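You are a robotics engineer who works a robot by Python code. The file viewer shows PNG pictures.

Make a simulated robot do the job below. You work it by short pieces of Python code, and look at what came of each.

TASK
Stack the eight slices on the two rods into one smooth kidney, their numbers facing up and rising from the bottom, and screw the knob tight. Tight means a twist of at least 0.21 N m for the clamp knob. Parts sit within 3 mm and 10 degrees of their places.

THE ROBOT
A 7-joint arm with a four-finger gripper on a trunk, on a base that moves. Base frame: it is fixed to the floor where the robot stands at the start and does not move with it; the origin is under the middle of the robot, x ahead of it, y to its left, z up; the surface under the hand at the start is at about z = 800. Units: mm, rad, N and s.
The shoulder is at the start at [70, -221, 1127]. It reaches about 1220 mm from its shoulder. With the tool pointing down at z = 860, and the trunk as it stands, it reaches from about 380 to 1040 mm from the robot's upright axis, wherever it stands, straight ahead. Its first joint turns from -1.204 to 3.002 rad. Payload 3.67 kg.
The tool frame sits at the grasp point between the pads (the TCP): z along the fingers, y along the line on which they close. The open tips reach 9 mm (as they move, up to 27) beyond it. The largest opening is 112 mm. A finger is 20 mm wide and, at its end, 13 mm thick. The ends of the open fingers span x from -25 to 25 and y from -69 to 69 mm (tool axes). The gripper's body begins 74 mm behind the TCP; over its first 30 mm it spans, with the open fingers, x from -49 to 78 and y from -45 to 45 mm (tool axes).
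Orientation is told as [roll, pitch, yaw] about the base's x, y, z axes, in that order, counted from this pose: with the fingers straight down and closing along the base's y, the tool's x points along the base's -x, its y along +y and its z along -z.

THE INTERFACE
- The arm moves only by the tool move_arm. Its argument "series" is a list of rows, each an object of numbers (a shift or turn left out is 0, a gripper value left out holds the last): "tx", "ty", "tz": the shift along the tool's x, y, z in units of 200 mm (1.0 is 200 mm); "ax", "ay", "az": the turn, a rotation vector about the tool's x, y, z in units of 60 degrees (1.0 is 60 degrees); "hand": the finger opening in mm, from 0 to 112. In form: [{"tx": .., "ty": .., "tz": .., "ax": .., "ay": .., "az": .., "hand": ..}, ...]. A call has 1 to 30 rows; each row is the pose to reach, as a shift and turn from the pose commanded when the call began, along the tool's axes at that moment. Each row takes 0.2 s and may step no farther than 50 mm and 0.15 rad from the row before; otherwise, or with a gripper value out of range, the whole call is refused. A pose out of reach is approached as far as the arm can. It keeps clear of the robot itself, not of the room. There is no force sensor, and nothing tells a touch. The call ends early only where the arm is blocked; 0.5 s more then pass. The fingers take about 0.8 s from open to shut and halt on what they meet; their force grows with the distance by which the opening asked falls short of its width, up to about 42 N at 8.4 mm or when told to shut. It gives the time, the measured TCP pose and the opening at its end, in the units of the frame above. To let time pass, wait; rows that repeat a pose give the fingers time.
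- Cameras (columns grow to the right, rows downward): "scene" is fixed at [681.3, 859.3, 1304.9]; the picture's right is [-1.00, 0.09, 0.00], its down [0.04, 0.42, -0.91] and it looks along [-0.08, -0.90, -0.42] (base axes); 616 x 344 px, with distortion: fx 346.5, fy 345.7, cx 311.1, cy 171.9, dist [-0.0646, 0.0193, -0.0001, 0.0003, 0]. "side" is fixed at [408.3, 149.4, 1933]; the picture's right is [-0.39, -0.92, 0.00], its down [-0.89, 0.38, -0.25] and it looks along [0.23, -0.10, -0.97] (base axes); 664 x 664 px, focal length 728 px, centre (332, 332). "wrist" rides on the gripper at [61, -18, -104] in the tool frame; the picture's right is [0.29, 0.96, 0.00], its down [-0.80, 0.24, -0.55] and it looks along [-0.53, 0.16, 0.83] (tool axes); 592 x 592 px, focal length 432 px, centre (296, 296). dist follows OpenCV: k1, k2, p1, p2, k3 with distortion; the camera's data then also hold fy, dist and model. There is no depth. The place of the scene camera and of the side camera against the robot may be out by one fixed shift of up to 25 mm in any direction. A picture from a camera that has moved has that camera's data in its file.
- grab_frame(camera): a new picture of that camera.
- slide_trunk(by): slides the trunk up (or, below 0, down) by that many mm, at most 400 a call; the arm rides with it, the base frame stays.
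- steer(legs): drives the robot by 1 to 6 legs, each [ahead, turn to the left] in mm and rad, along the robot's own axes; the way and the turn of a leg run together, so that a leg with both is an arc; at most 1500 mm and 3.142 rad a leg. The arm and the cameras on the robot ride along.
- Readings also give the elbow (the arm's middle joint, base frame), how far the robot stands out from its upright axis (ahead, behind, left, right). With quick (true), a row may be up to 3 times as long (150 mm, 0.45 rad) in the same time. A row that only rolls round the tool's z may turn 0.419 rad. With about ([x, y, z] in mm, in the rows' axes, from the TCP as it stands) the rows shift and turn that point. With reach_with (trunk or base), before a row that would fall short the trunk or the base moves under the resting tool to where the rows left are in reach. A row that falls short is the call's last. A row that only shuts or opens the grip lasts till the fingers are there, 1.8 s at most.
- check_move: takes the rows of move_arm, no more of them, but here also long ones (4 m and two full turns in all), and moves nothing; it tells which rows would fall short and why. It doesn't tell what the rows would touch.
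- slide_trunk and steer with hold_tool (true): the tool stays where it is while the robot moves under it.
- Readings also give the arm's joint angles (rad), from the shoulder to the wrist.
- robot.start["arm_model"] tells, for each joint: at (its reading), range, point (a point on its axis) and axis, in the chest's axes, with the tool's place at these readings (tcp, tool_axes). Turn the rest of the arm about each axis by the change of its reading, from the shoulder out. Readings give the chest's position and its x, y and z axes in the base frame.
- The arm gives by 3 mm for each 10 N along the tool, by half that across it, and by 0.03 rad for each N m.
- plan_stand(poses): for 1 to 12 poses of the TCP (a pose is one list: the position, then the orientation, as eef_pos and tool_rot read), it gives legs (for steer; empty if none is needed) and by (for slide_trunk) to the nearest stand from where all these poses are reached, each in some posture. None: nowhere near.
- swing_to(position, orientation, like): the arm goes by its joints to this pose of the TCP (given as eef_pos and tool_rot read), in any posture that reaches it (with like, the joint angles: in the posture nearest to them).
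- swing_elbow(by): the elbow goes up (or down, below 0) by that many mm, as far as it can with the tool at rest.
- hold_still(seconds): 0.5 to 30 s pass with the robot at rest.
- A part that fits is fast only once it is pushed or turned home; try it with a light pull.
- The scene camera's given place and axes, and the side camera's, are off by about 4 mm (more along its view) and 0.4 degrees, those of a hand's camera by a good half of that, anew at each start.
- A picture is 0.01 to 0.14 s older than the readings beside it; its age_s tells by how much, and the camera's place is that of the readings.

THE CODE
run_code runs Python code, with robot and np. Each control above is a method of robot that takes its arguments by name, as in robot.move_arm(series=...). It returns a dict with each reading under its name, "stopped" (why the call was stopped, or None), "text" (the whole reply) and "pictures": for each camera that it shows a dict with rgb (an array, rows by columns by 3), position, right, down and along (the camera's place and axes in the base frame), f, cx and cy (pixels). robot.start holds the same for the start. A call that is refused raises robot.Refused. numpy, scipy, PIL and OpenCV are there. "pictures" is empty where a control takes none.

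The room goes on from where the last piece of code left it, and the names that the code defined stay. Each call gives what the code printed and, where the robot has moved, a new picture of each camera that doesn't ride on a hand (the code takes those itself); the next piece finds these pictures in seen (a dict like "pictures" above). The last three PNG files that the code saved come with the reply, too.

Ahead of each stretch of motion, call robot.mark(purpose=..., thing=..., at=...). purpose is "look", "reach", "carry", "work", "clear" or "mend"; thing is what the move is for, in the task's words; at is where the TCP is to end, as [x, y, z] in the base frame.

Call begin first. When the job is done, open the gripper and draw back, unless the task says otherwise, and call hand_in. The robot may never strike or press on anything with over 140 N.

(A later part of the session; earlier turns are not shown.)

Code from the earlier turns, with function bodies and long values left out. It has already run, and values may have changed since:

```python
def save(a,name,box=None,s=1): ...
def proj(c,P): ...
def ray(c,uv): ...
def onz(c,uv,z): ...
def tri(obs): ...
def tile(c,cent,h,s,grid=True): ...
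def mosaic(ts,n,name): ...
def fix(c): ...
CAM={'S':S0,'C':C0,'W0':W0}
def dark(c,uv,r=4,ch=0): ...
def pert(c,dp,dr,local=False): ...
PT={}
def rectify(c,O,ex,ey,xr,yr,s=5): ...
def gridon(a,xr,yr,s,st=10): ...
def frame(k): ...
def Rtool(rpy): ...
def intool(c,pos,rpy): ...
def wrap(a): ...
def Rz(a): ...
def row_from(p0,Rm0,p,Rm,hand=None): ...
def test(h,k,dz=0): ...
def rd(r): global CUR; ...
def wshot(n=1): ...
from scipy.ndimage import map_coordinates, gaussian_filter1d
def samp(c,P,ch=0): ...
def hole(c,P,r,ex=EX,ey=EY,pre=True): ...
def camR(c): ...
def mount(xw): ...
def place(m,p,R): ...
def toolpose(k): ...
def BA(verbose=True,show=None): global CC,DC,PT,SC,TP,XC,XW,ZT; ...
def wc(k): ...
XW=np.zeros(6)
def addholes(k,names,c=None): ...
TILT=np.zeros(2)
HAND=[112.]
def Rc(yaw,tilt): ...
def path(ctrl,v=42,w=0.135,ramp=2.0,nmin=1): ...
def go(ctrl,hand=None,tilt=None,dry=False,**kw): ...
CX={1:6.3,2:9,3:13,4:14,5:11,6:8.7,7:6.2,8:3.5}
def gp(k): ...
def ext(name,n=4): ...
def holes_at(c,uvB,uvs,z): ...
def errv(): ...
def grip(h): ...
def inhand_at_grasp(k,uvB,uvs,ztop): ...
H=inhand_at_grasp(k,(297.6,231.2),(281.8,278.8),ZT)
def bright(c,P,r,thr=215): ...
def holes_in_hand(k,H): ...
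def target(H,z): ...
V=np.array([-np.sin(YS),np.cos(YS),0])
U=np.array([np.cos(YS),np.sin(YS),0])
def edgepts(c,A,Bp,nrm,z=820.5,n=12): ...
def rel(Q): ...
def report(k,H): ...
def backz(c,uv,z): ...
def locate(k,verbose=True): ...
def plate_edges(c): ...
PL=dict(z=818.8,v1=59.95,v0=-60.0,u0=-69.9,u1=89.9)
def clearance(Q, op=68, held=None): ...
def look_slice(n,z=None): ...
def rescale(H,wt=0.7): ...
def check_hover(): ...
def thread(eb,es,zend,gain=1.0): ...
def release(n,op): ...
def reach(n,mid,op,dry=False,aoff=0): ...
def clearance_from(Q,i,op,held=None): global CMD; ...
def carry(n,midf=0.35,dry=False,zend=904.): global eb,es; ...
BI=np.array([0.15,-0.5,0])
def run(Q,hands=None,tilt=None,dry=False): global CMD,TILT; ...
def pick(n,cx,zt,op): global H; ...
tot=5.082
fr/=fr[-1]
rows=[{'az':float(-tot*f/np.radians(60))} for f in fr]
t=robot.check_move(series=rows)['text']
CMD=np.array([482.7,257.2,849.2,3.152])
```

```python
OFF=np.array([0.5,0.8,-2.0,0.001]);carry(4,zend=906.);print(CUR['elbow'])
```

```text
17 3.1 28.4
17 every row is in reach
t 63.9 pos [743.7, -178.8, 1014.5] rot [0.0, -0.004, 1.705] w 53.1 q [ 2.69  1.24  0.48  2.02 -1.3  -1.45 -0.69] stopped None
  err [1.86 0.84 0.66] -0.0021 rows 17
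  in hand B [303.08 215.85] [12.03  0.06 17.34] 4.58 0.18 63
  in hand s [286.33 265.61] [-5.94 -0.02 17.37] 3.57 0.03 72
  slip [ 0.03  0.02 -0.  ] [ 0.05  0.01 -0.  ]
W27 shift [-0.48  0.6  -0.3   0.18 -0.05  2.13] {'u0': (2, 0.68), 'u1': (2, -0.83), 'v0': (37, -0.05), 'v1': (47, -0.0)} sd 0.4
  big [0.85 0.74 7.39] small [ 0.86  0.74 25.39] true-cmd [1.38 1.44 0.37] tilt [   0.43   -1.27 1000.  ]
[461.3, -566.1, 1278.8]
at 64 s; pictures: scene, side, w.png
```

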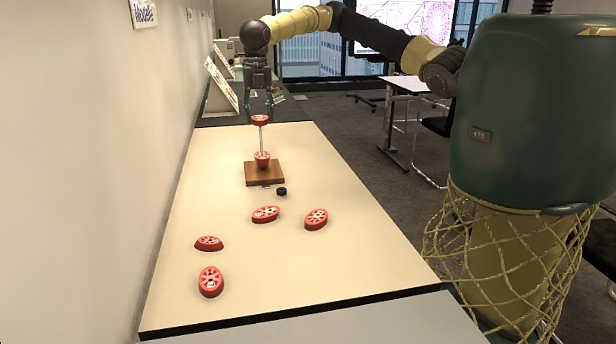

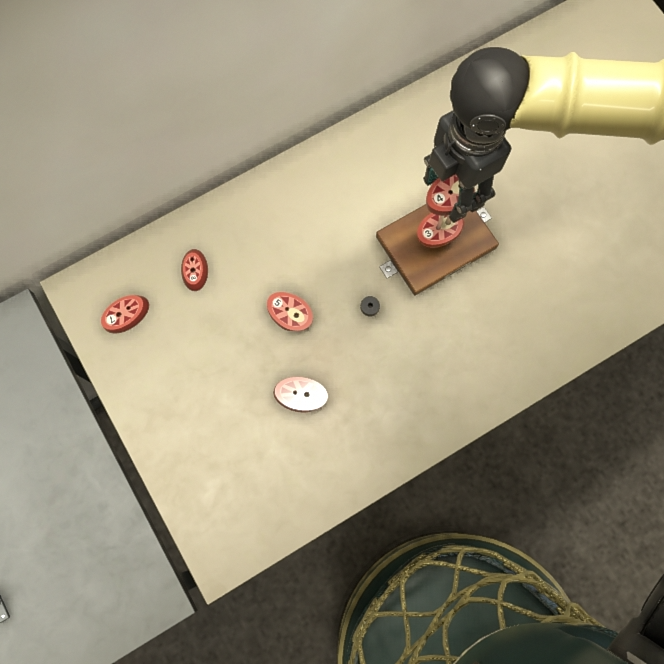

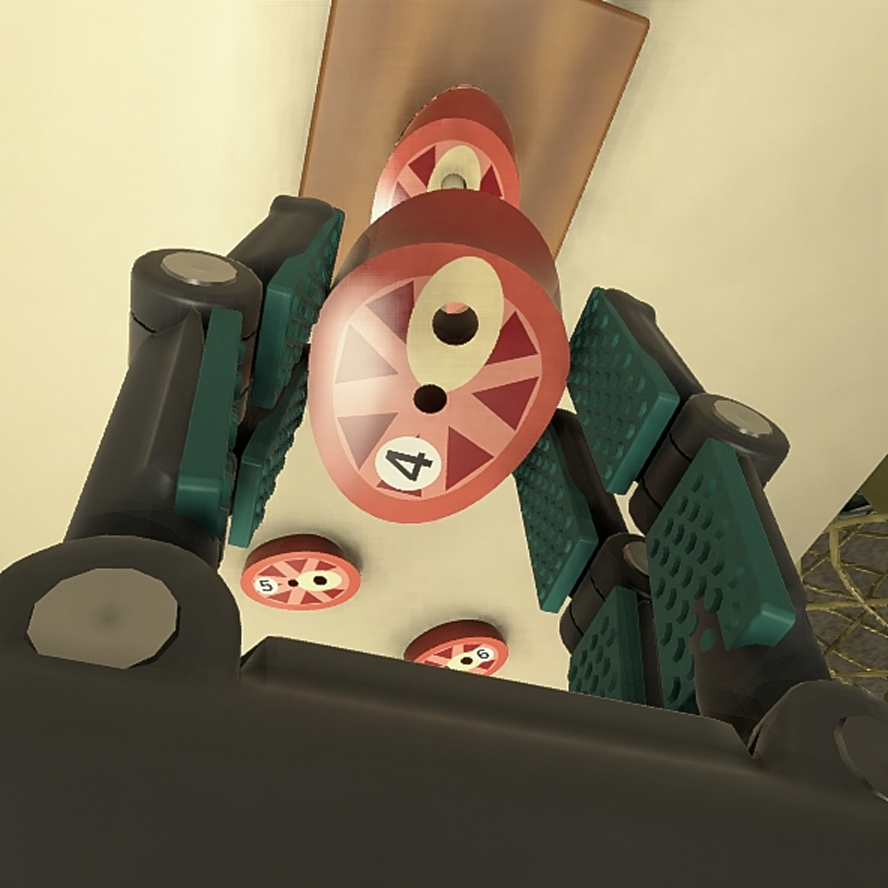

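```python
def plate_edges(c):
    O=PT['R0']*[1,1,0]+[0,0,PL['z']];out=[];hov=c['position'][2]>1060
    for nm,d,nn,rng in(('v1',U,V,(-64,84)),('v0',U,-V,(-64,84)),('u0',V,-U,(-55,56.5)),('u1',V,U,(-55,56))):
        if nm=='u1' and hov: continue
        for t in np.arange(rng[0],rng[1],2. if nm[0]=='v' else 0.7):
            if nm[0]=='u' and abs(t)<14: continue
            P=O+abs(PL[nm])*nn+t*d;rr=np.linspace(-4.5,4.5,91);Ps=P+rr[:,None]*nn;uv=proj(c,Ps)
            ok=(uv.min(1)>=0)&(uv.max(1)<=590)
            if not ok[:55].all(): continue
            rr=rr[ok];Ps=Ps[ok]
            if (c['position']-P)@nn>-3: continue
            g=samp(c,Ps,2);rch=samp(c,Ps,0);gch=samp(c,Ps,1);ra=gch/np.maximum(rch,1)
            if not(g[-4:].min()>80 and ra[-4:].min()>0.88 and rch[:10].min()>85 and ra[:10].max()<0.87 and ra[:10].min()>0.58): continue
            i=np.argmax(np.diff(gaussian_filter1d(g,4,mode='nearest')));w_=12
            if i<w_+2 or i>len(rr)-w_-1: continue
            m=(g[i-w_:i].min()+g[i:i+w_].max())/2;j=np.where((g[:-1]<m)&(g[1:]>=m))[0]
            if not len(j): continue
            j=j[np.argmin(abs(j-i))];Q=P+nn*(rr[j]+0.1*(m-g[j])/(g[j+1]-g[j]));out.append((nm,proj(c,Q)[0]))
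    return out
for k in('W7','W8','W13','W14','W19','W20','W27'):
    p,R=locate(k);c=place(mount(XW),p,R);c['rgb']=CAM[k]['rgb']
    print('    ',p,[hole(c,PT[n],r)[1]-PT[n] for n,r in(('B5',4.4),('s5',3.4))])
p,R=locate('W27');eb=p+R@(H['B']-17*H['n'])-PT['RT'];es=p+R@(H['s']-17*H['n'])-PT['rT'];print(eb,es)
```

```text
W7 shift [ 0.05 -1.32  0.78 -0.09  0.    1.03] {'u0': (41, 0.0), 'v0': (42, 0.0), 'v1': (46, -0.0)} sd 0.1
     [ 742.95 -184.42 1014.48] [array([0.08, 0.69, 0.  ]), array([0.1 , 0.74, 0.  ])]
W8 shift [-0.79 -0.23  1.09 -0.02  0.05  0.58] {'u0': (54, 0.0), 'v0': (42, 0.01), 'v1': (44, -0.02)} sd 0.08
     [ 744.21 -185.33 1001.79] [array([-0.11,  0.51,  0.  ]), array([-0.05,  0.52,  0.  ])]
W13 shift [-0.97 -0.87 -0.29 -0.06  0.03  0.14] {'u0': (28, -0.01), 'v0': (38, -0.02), 'v1': (40, 0.0)} sd 0.09
     [ 743.63 -180.17 1013.41] [array([-0.31,  0.38,  0.  ]), array([-0.39,  0.56,  0.  ])]
W14 shift [-0.44 -1.19  1.81 -0.06  0.03  0.66] {'u0': (30, 0.0), 'v0': (36, 0.02), 'v1': (40, 0.0)} sd 0.09
     [ 742.16 -181.99 1001.91] [array([0.12, 0.32, 0.  ]), array([0.15, 0.5 , 0.  ])]
W19 shift [ 0.15 -1.32  0.2  -0.12 -0.01  0.01] {'u0': (26, -0.0), 'v0': (37, -0.0), 'v1': (45, 0.02)} sd 0.09
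     [ 743.65 -181.22 1013.7 ] [array([-0.32,  0.44,  0.  ]), array([-0.33,  0.53,  0.  ])]
W20 shift [-1.24  0.31  0.32 -0.07  0.04 -0.25] {'u0': (26, 0.0), 'v0': (36, 0.02), 'v1': (45, -0.0)} sd 0.13
     [ 742.26 -181.29 1001.22] [array([-0.23,  0.36,  0.  ]), array([-0.39,  0.36,  0.  ])]
W27 shift [-0.35 -0.08 -0.47 -0.02  0.    1.03] {'u0': (20, -0.0), 'v0': (37, -0.02), 'v1': (47, -0.01)} sd 0.33
     [ 743.35 -178.88 1014.03] [array([0.26, 0.25, 0.  ]), array([0.29, 0.28, 0.  ])]
W27 shift [-0.35 -0.08 -0.47 -0.02  0.    1.03] {'u0': (20, -0.0), 'v0': (37, -0.02), 'v1': (47, -0.01)} sd 0.33
[0.95 0.05 7.22] [ 0.99  0.06 25.21]
at 64 s; pictures: none, as the robot has not moved
```

```python
ok=thread(eb-BI,es-BI,906.3,gain=0.8)
```

```text
t 65.0 pos [742.0, -178.1, 1000.8] rot [-0.002, 0.0, 1.709] w 53.1 q [ 2.68  1.24  0.47  2.03 -1.31 -1.44 -0.68] stopped None
  err [0.8  1.99 0.18] 0.0006 rows 4
  in hand B [303.08 215.86] [12.03  0.06 17.34] 4.58 0.18 71
  in hand s [286.33 265.62] [-5.94 -0.02 17.37] 3.57 0.04 72
W28 shift [-0.31 -0.08  0.81 -0.07  0.01 -0.09] {'u0': (17, -0.0), 'v0': (36, -0.0), 'v1': (50, -0.02)} sd 0.37
  big [-0.6   0.69 -5.17]
t 66.9 pos [742.9, -178.3, 907.1] rot [0.0, 0.0, 1.709] w 53.1 q [ 2.54  1.25  0.44  2.04 -1.42 -1.29 -0.66] stopped None
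  err [1.28 2.21 0.8 ] 0.0006 rows 8
W29 shift [-0.5  -0.08 -0.56 -6.45 -0.24 -1.69] {'u0': (14, -0.2), 'u1': (24, 0.12), 'v0': (28, 0.1), 'v1': (35, -0.1)} sd 0.21
  top of slice at [ 743.99 -190.37  889.27]
at 67 s; pictures: scene, side, a.png, w.png
```

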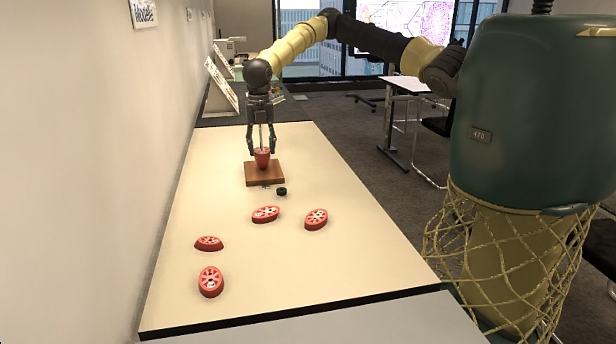

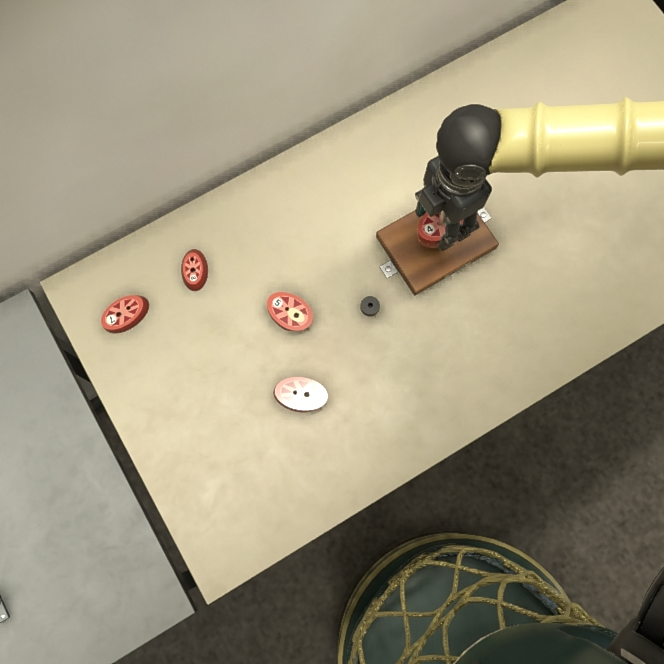

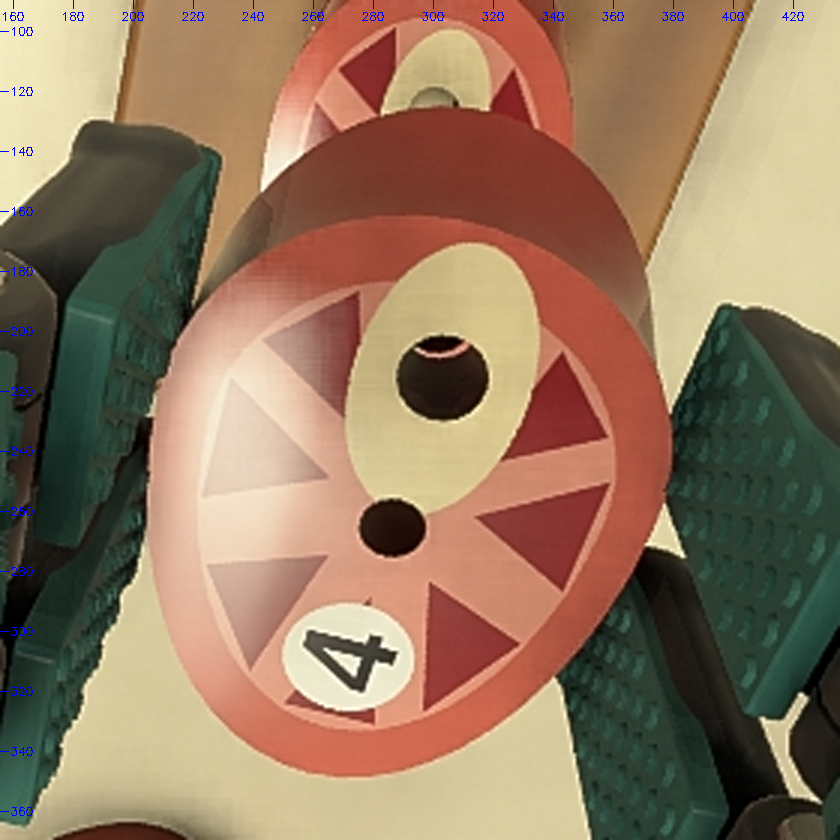

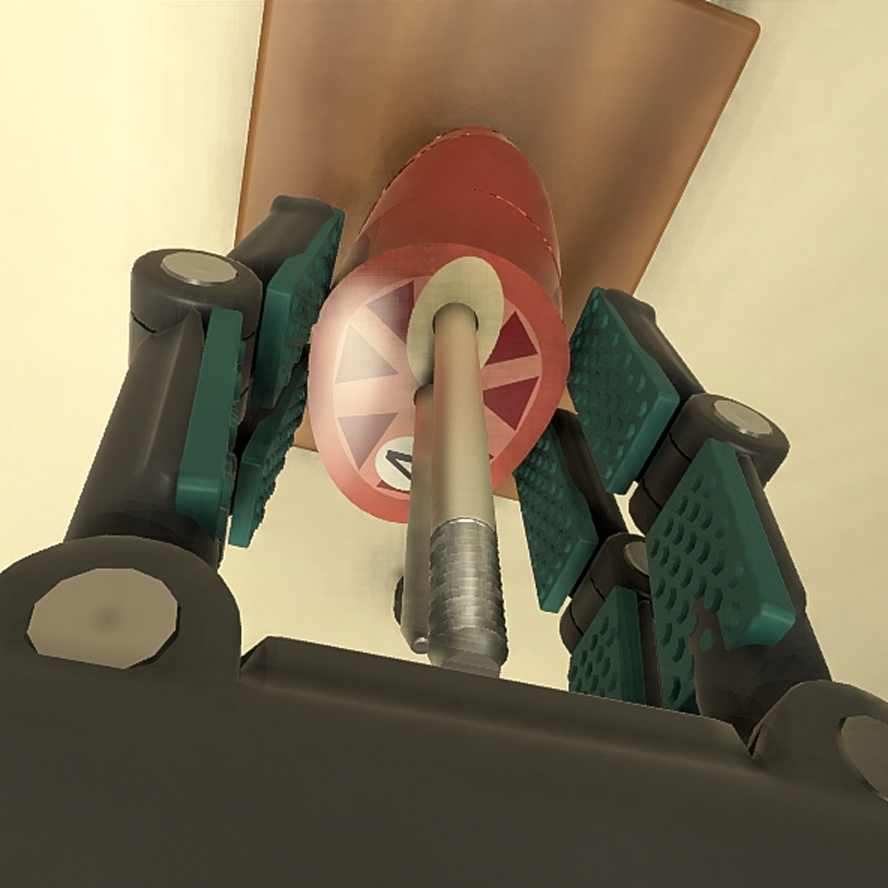

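```python
BI=np.array([0.1,-0.2,0])
release(4,74)
reach(5,(0.7,1010),74);print(CUR['elbow'])
k=look_slice(5)
```

```text
t 67.6 pos [743.0, -178.4, 907.0] rot [0.0, -0.002, 1.709] w 73.9 q [ 2.54  1.25  0.44  2.04 -1.42 -1.29 -0.66] stopped None
  err [1.38 2.11 0.7 ] 0.0006 rows 1
W30 shift [-0.74 -0.32 -0.52 -5.77  0.19  1.21] {'u0': (14, -0.39), 'u1': (54, 0.1), 'v0': (22, 0.29), 'v1': (74, -0.08)} sd 0.22
rows 15 clear [13.7, 32.0, 32.1, 38.7, 48.1]
15 every row is in reach
t 71.2 pos [722.7, 84.1, 870.4] rot [-0.002, -0.002, 0.554] w 73.9 q [ 2.26  0.62  0.55  1.95 -1.17 -0.9   0.78] stopped None
  err [-0.13  3.31 -1.6 ] 0.0016 rows 15
[598.6, -282.1, 1381.9]
hole [297.48 174.95] [713.25  76.37 816.75] 4.52 0.04 72
hole [284.58 217.96] [728.31  85.82 816.75] 3.54 0.06 72
spacing 17.785074648557487 angle 0.5601890216019488
moved by [-0.74 -0.03  0.02]
at 71 s; pictures: scene, side, b.png, w.png, a.png
```

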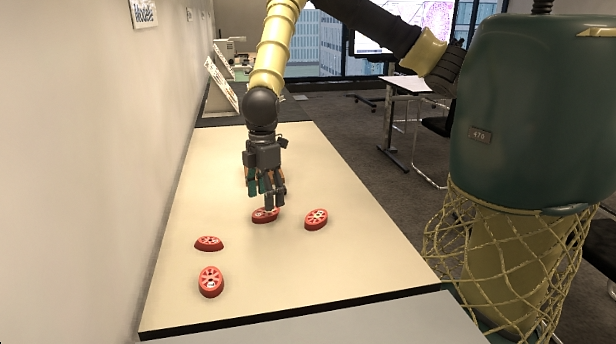

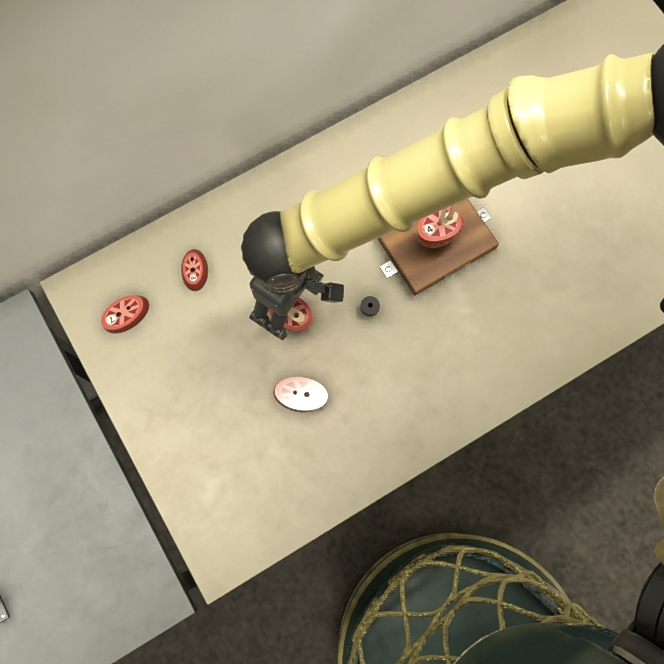

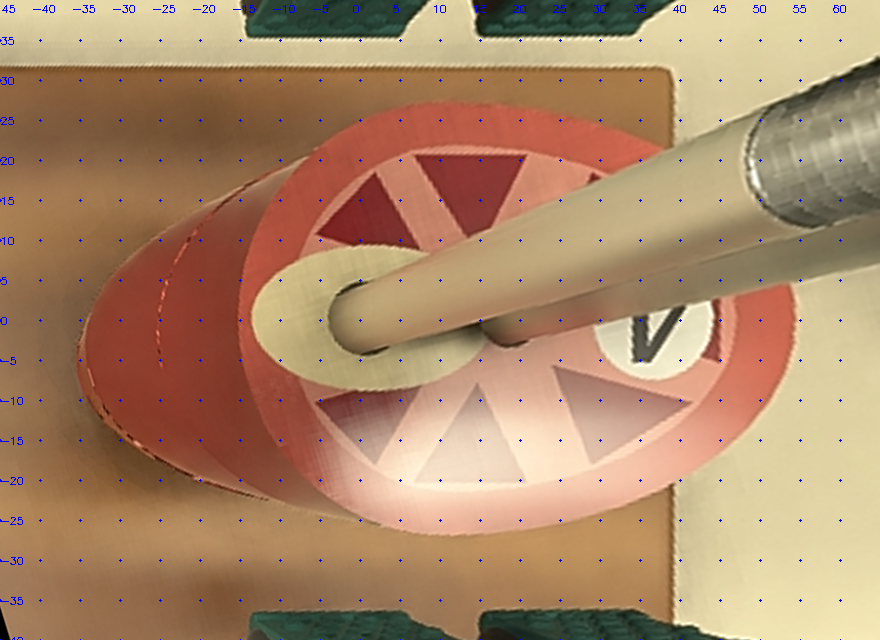

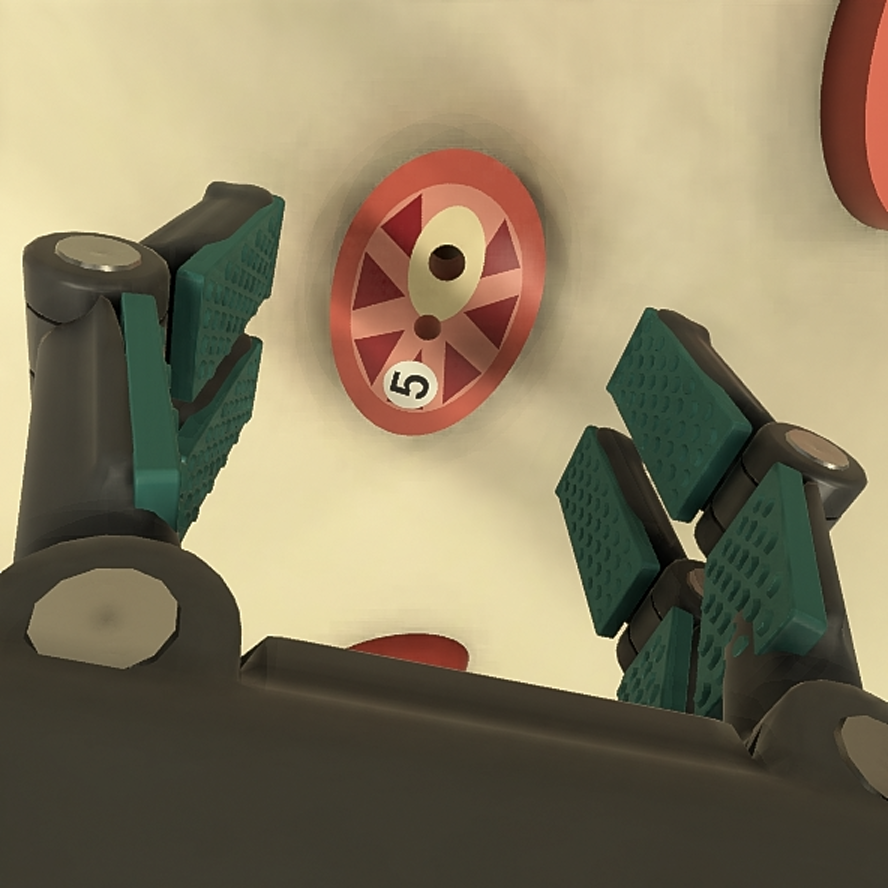

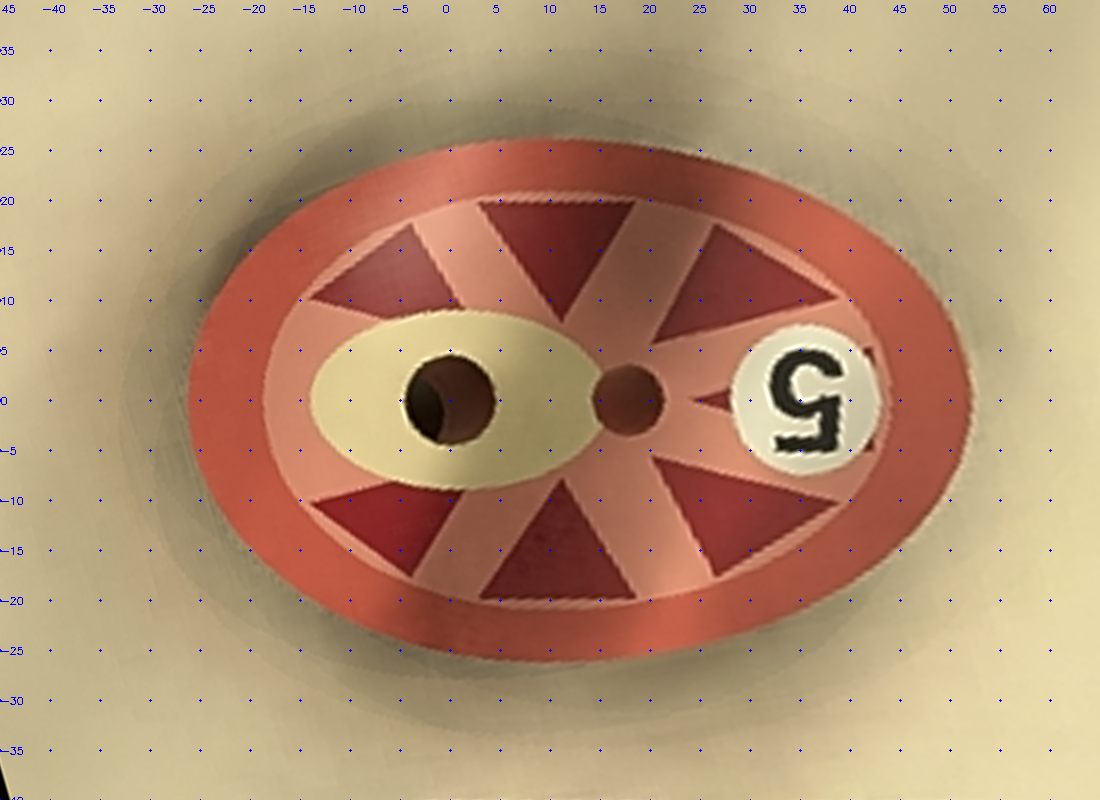

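```python
def pick(n,cx,zt,op,k):
    global H
    cp=wc(k)['position'];Bn,sn=PT[f'B{n}n'],PT[f's{n}n'];s=1+0.85*(18/np.linalg.norm(Bn-sn)-1)
    Bn=cp+(Bn-cp)*s;sn=cp+(sn-cp)*s;dz=Bn[2]-ZT;print('dz',dz);assert abs(dz)<3
    ex=(sn-Bn)/np.linalg.norm(sn-Bn);G=Bn+cx*ex;a=np.arctan2(ex[1],ex[0]);e=errv();a=CMD[3]+wrap(a-CMD[3]);assert abs(a-CMD[3])<0.3
    T=np.array([G[0],G[1],zt+dz,a])-e;assert np.linalg.norm((T-CMD)[:2])<12;print('T',T)
    Q=path([T+[0,0,min(18,(CMD[2]-T[2])/2),0],T],v=25)
    run(np.vstack([Q,T]),[None]*len(Q)+[op])
    k=wshot(3);save(CAM[k]['rgb'],'w.png',s=1.5);w=wc(k)
    H=inhand_at_grasp(k,proj(w,PT[f'B{n}n'])[0],proj(w,PT[f's{n}n'])[0],ZT);rescale(H,0.85);print(H)
pick(5,11.3,829.5,47,k)
OFF=np.array([0.9,2.0,0,0.001]);carry(5,dry=True)
```

```text
dz -1.6193693866322292
T [723.3   79.47 829.48   0.56]
t 73.3 pos [723.2, 82.4, 829.3] rot [0.0, -0.002, 0.554] w 52.8 q [ 2.21  0.61  0.52  1.95 -1.21 -0.84  0.8 ] stopped None
  err [-0.1   2.93 -0.18] -0.0046 rows 5
hole [300.85 227.75] [714.59  76.94 816.75] 4.57 0.04 72
hole [284.66 277.72] [729.72  86.46 816.75] 3.59 0.05 63
spacing 17.872603374666415 angle 0.5617545983473041
{'B': array([ 9.91, -0.04, 13.23]), 's': array([-8.07,  0.11, 13.27]), 'n': array([-0.,  0., -1.]), 'k': 'W32'}
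13 1.1 28.0
13 every row is in reach
at 73 s; pictures: scene, side, w.png
```

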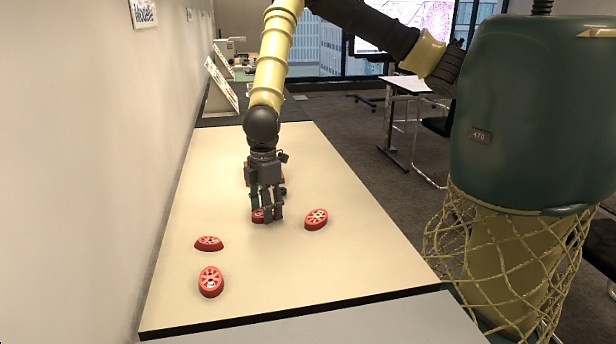

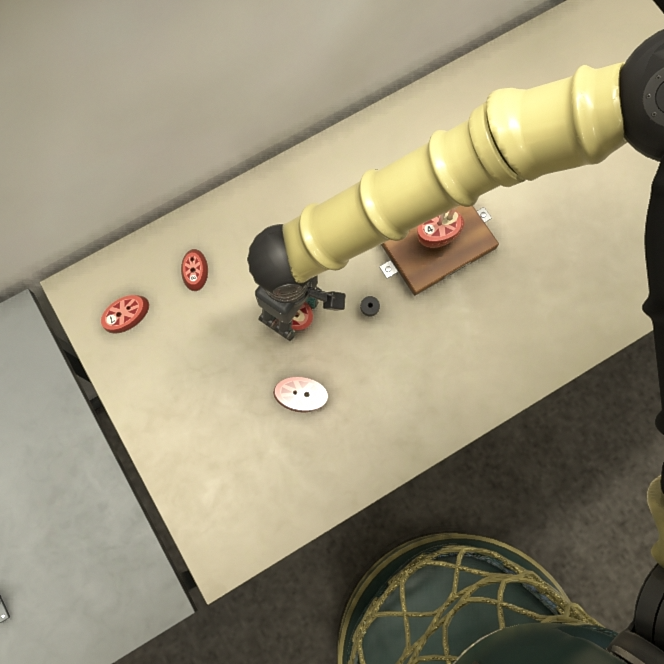

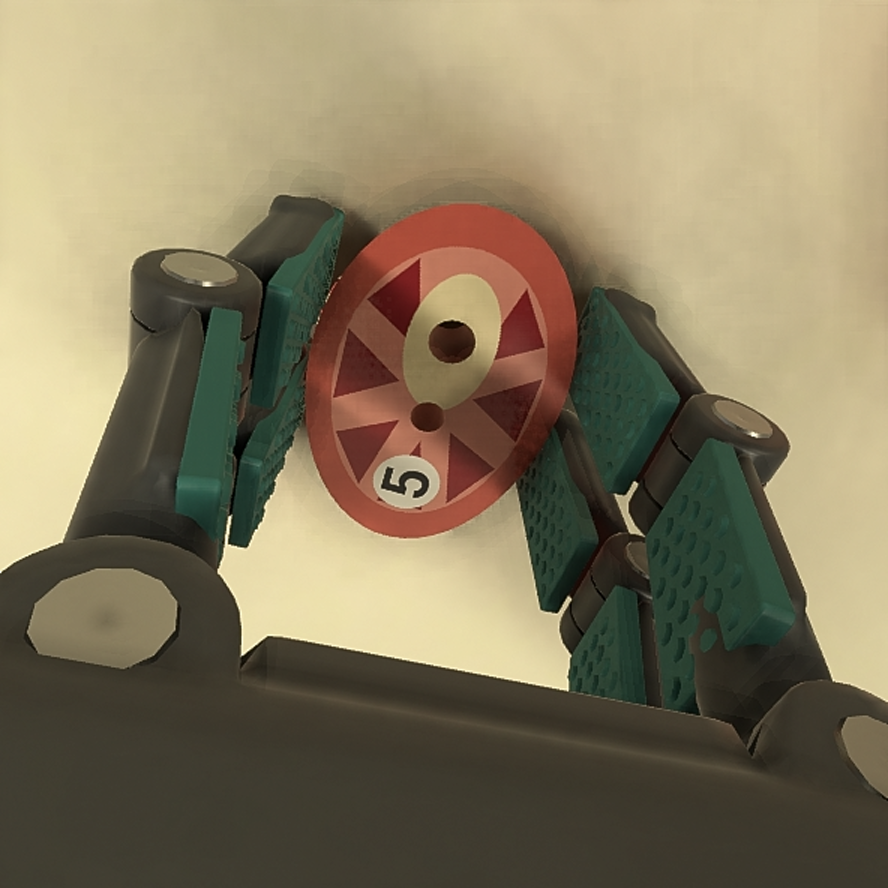

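```python
carry(5,zend=919.);print(CUR['elbow'])
```

```text
13 1.1 28.0
13 every row is in reach
t 76.4 pos [741.2, -183.0, 1007.5] rot [0.004, -0.007, 1.695] w 52.8 q [ 2.69  1.26  0.48  2.02 -1.31 -1.46 -0.68] stopped None
  err [-0.54 -0.1  -0.23] 0.0002 rows 13
  in hand B [300.83 227.82] [ 9.89 -0.04 13.23] 4.57 0.23 63
  in hand s [284.6  277.76] [-8.09  0.09 13.27] 3.57 0.04 72
  slip [-0.03  0.    0.  ] [-0.02 -0.01  0.  ]
W33 shift [ 0.55  0.24  0.99  0.01 -0.02  0.38] {'u0': (26, -0.0), 'v0': (36, 0.02), 'v1': (42, -0.02)} sd 0.09
  big [-1.03 -1.7   5.76] small [-1.02 -1.7  23.8 ] true-cmd [0.02 0.14 0.76] tilt [  2.66  -3.37 999.99]
[458.1, -569.7, 1271.4]
at 76 s; pictures: scene, side, w.png
```

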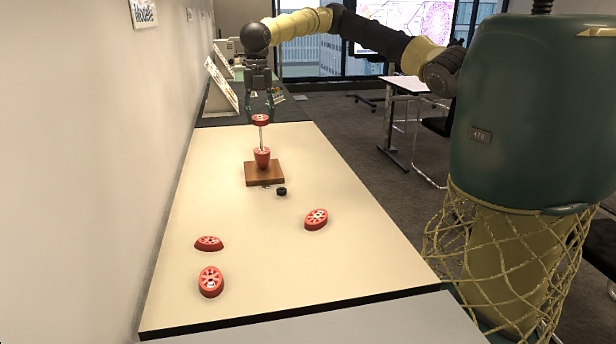

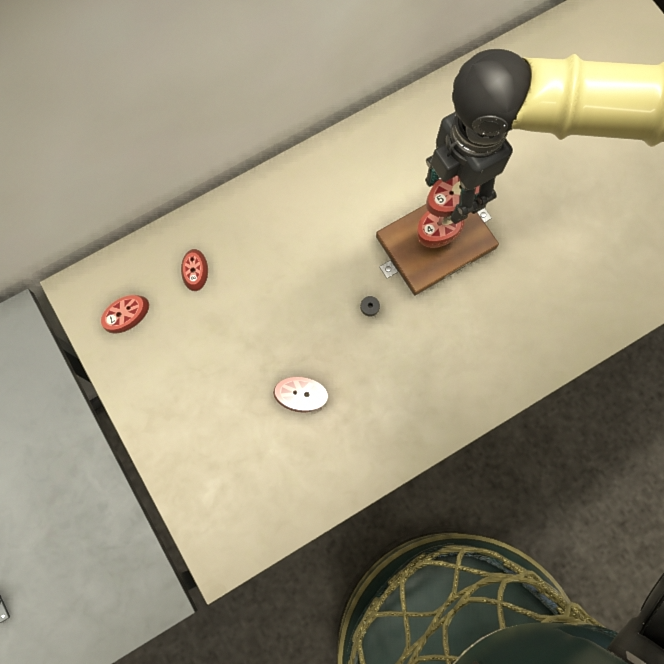

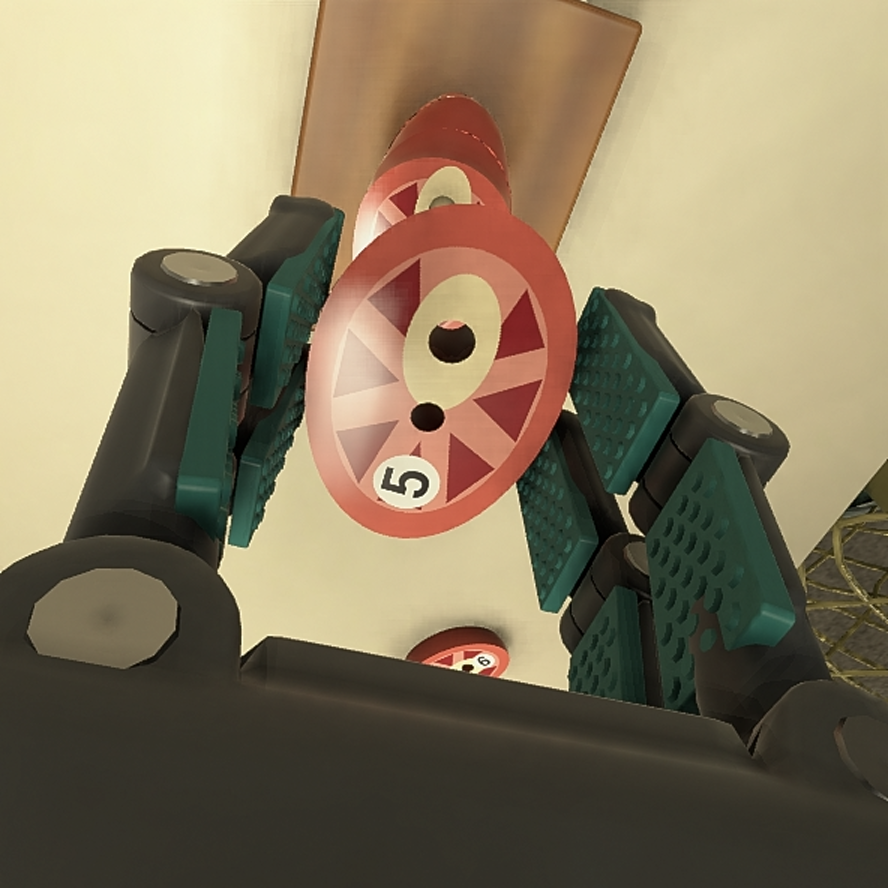

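```python
ok=thread(eb-BI,es-BI,889.0+H['B'][2]+17,gain=0.6)
```

```text
t 77.6 pos [742.2, -180.4, 995.9] rot [0.002, -0.007, 1.695] w 52.8 q [ 2.68  1.25  0.47  2.02 -1.32 -1.44 -0.68] stopped None
  err [-0.22  1.6  -0.07] -0.0002 rows 4
  in hand B [300.82 227.78] [ 9.9  -0.04 13.23] 4.57 0.04 72
  in hand s [284.62 277.8 ] [-8.1   0.1  13.27] 3.57 0.04 72
W34 shift [ 0.52 -0.93  0.92 -0.03 -0.01  0.7 ] {'u0': (17, -0.01), 'v0': (35, -0.01), 'v1': (43, -0.02)} sd 0.09
  big [-0.01 -0.24 -5.91]
t 79.5 pos [743.0, -180.2, 919.4] rot [-0.005, -0.003, 1.695] w 52.8 q [ 2.58  1.25  0.43  2.05 -1.4  -1.31 -0.66] stopped None
  err [0.57 1.64 0.17] -0.0002 rows 7
W35 shift [-0.33 -0.26  0.6   0.24  1.12 -1.12] {'u0': (19, 0.04), 'u1': (20, -0.16), 'v0': (28, -0.02), 'v1': (36, 0.04)} sd 0.52
  top of slice at [ 743.97 -190.25  906.74]
at 80 s; pictures: scene, side, a.png, w.png
```

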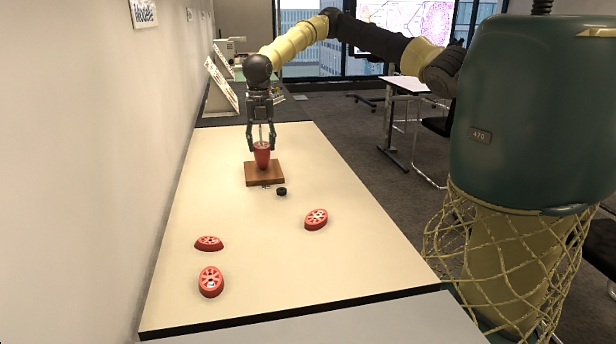

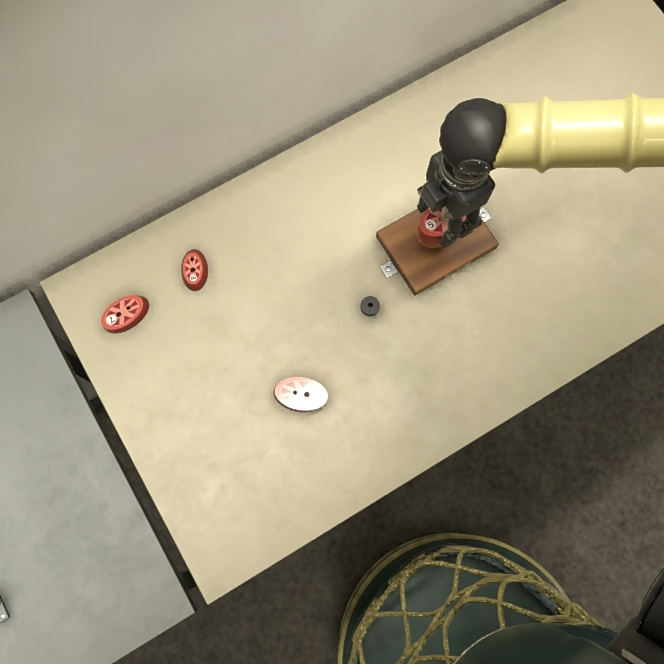

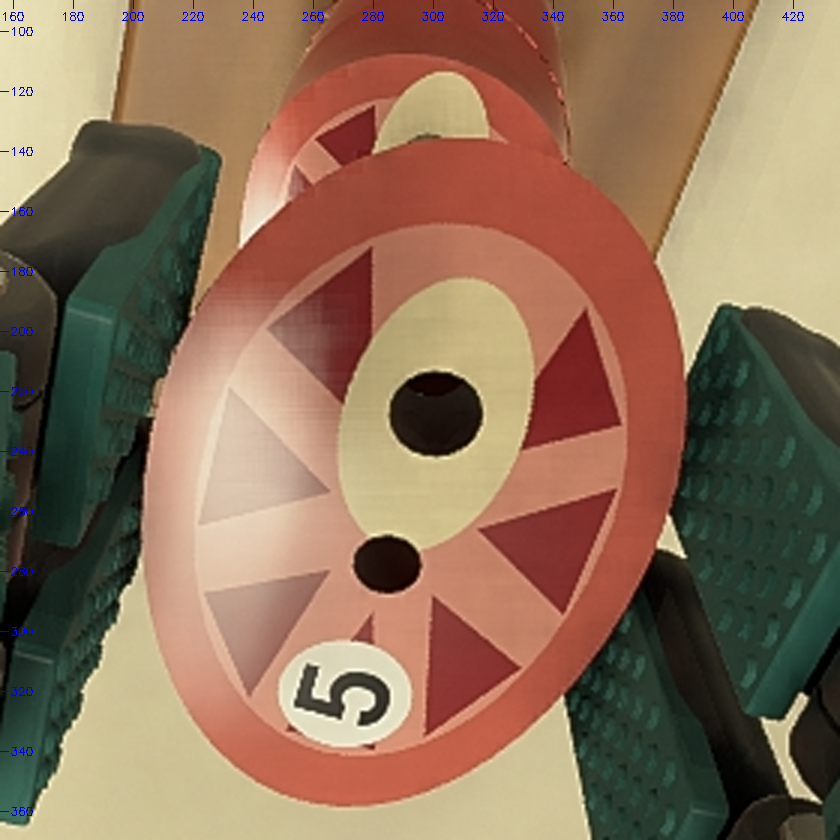

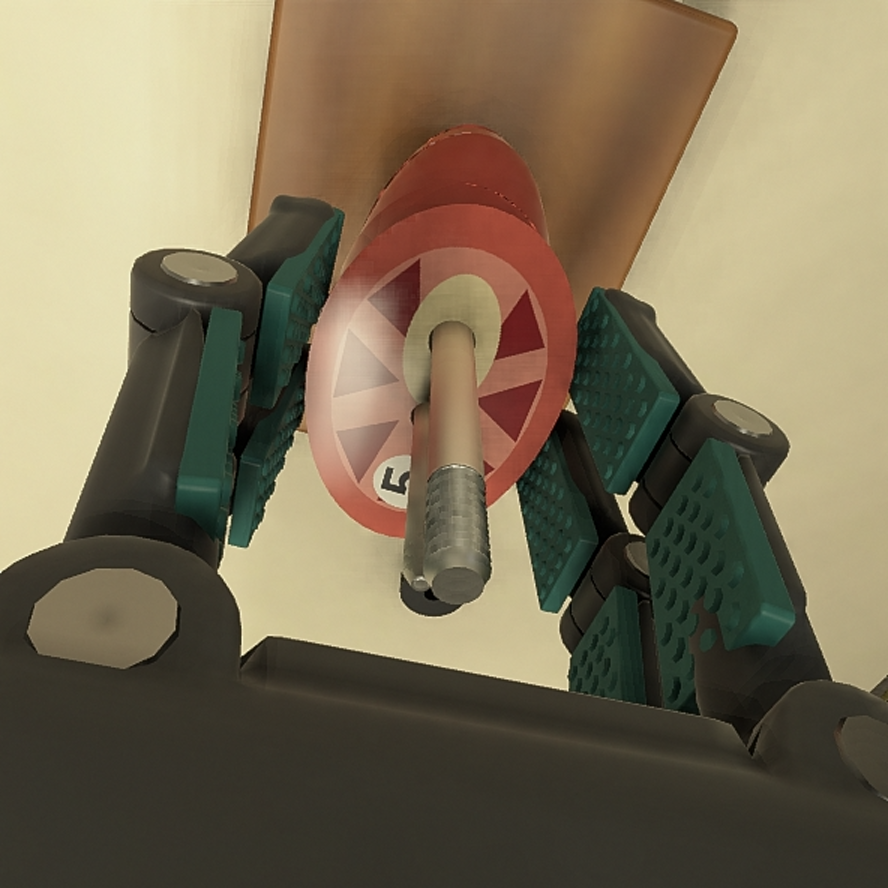

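```python
KT=release(5,74)
reach(6,(0.7,1010),74);print(CUR['elbow'])
k=look_slice(6)
```

```text
t 80.3 pos [743.0, -180.1, 919.2] rot [-0.005, -0.003, 1.695] w 74.1 q [ 2.58  1.25  0.42  2.04 -1.4  -1.3  -0.66] stopped None
  err [ 0.57  1.74 -0.03] -0.0002 rows 1
W36 shift [-0.42 -0.12  0.03 -3.43  1.26 -1.54] {'u0': (18, -0.21), 'u1': (43, 0.13), 'v0': (24, 0.2), 'v1': (54, -0.1)} sd 0.41
rows 14 clear [27.2, 30.3, 30.3, 38.1, 54.4]
14 every row is in reach
t 84.3 pos [597.3, 116.8, 872.4] rot [-0.003, -0.001, 0.993] w 74.1 q [ 2.29  0.56  0.62  2.18 -1.28 -0.86  0.66] stopped None
  err [0.8  0.94 0.4 ] 0.0029 rows 14
[594.1, -252.1, 1402.7]
hole [299.57 185.45] [592.63 110.47 816.75] 4.56 0.05 72
hole [286.7  227.12] [602.39 125.51 816.75] 3.57 0.04 72
spacing 17.928620817212675 angle 0.995346365782787
moved by [0.38 0.5  0.  ]
at 84 s; pictures: scene, side, b.png, w.png, a.png
```

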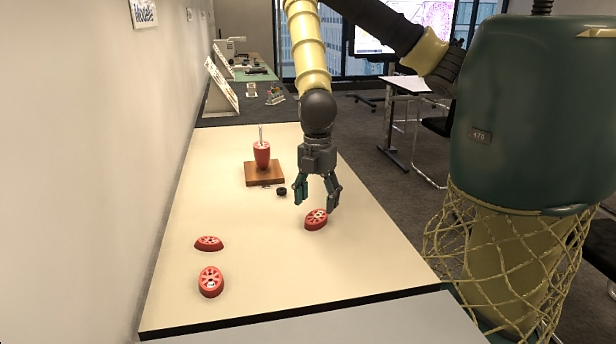

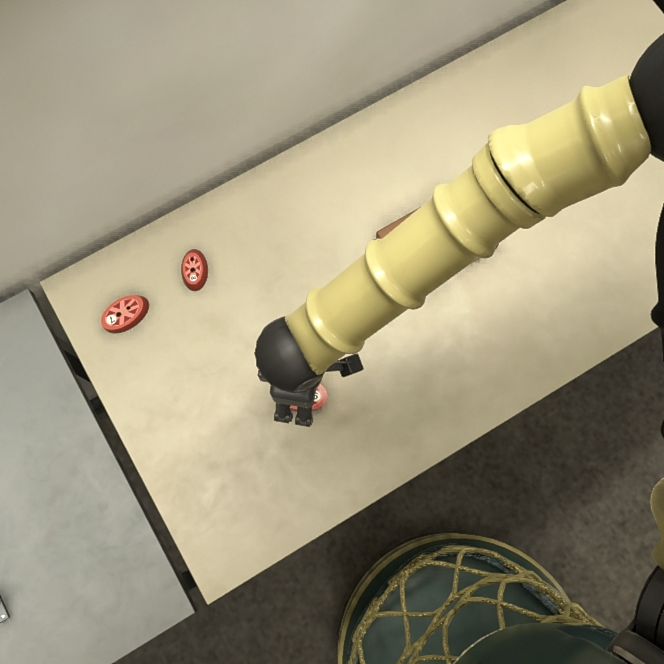

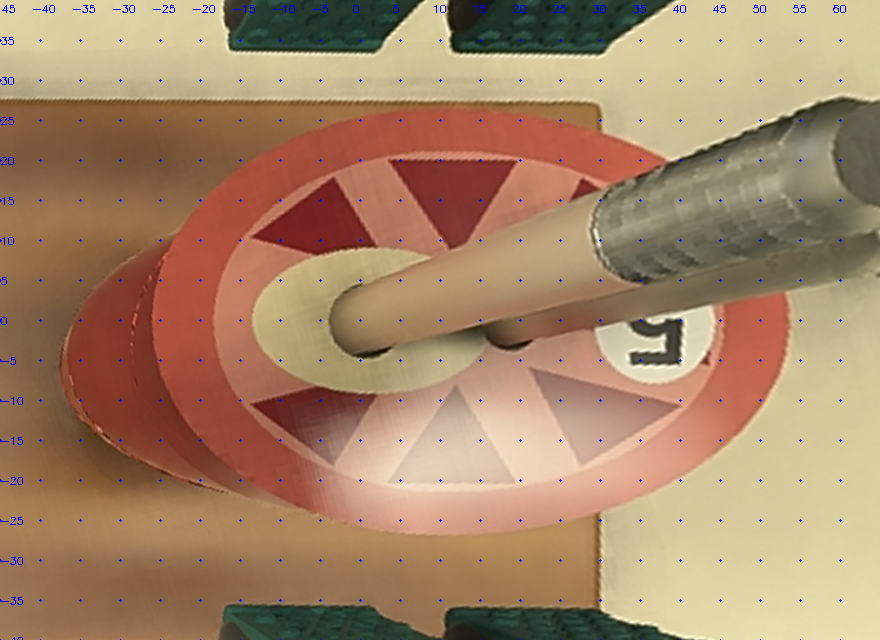

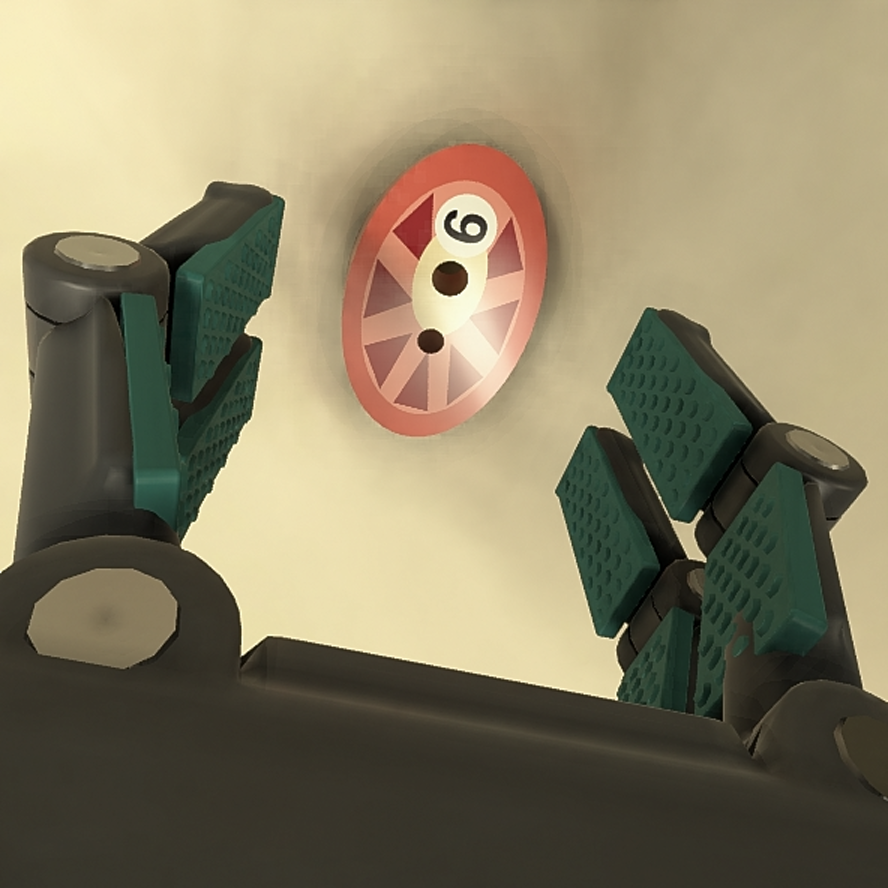

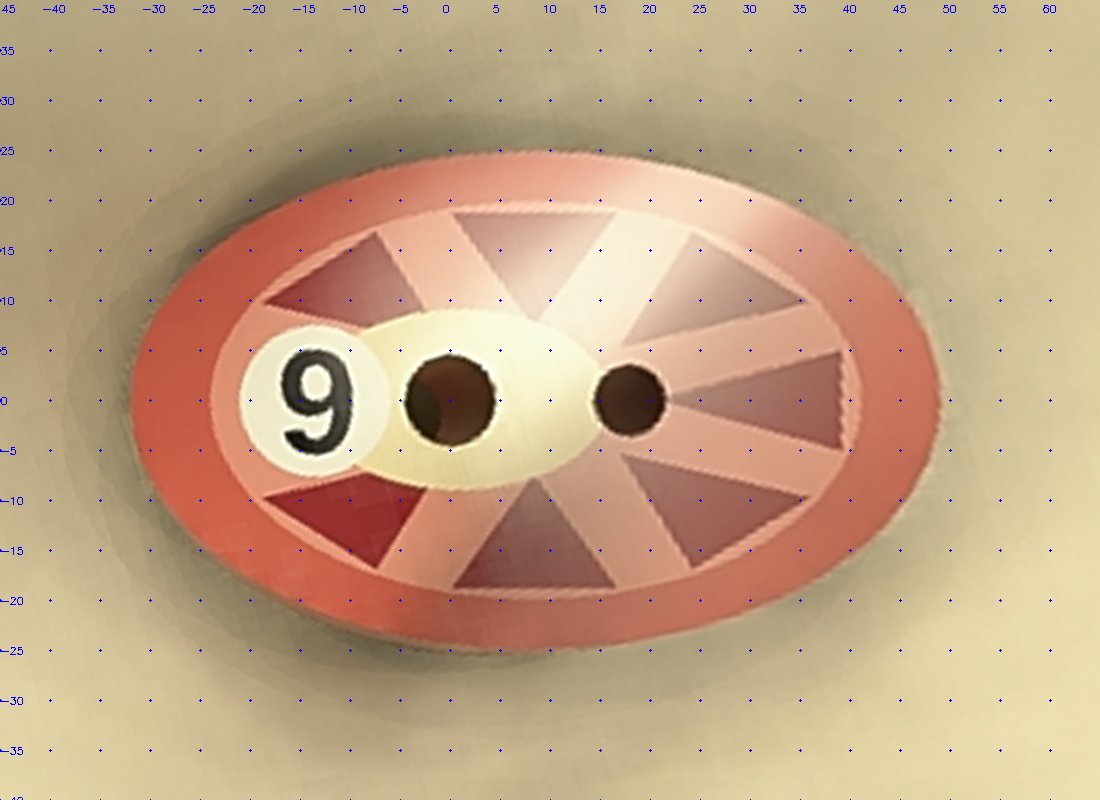

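```python
pick(6,10.4,829.0,45.5,k)
OFF=np.array([0.6,1.3,0,0.001]);carry(6,dry=True)
```

```text
dz -0.5403843818437508
T [597.54 118.44 828.06   0.99]
t 86.2 pos [598.3, 118.5, 826.0] rot [-0.003, 0.001, 0.993] w 52.1 q [ 2.22  0.52  0.59  2.17 -1.35 -0.79  0.72] stopped None
  err [ 0.76  0.06 -2.06] 0.0006 rows 5
hole [301.33 229.37] [592.47 108.91 816.75] 4.52 0.03 72
hole [284.68 279.98] [602.07 123.77 816.75] 3.54 0.04 72
spacing 17.681880916169835 angle 0.9972392577152522
{'B': array([10.45, -0.08, 10.98]), 's': array([-7.51, -0.  , 10.98]), 'n': array([ 0., -0., -1.]), 'k': 'W38'}
13 1.1 28.3
13 every row is in reach
at 86 s; pictures: scene, side, w.png
```

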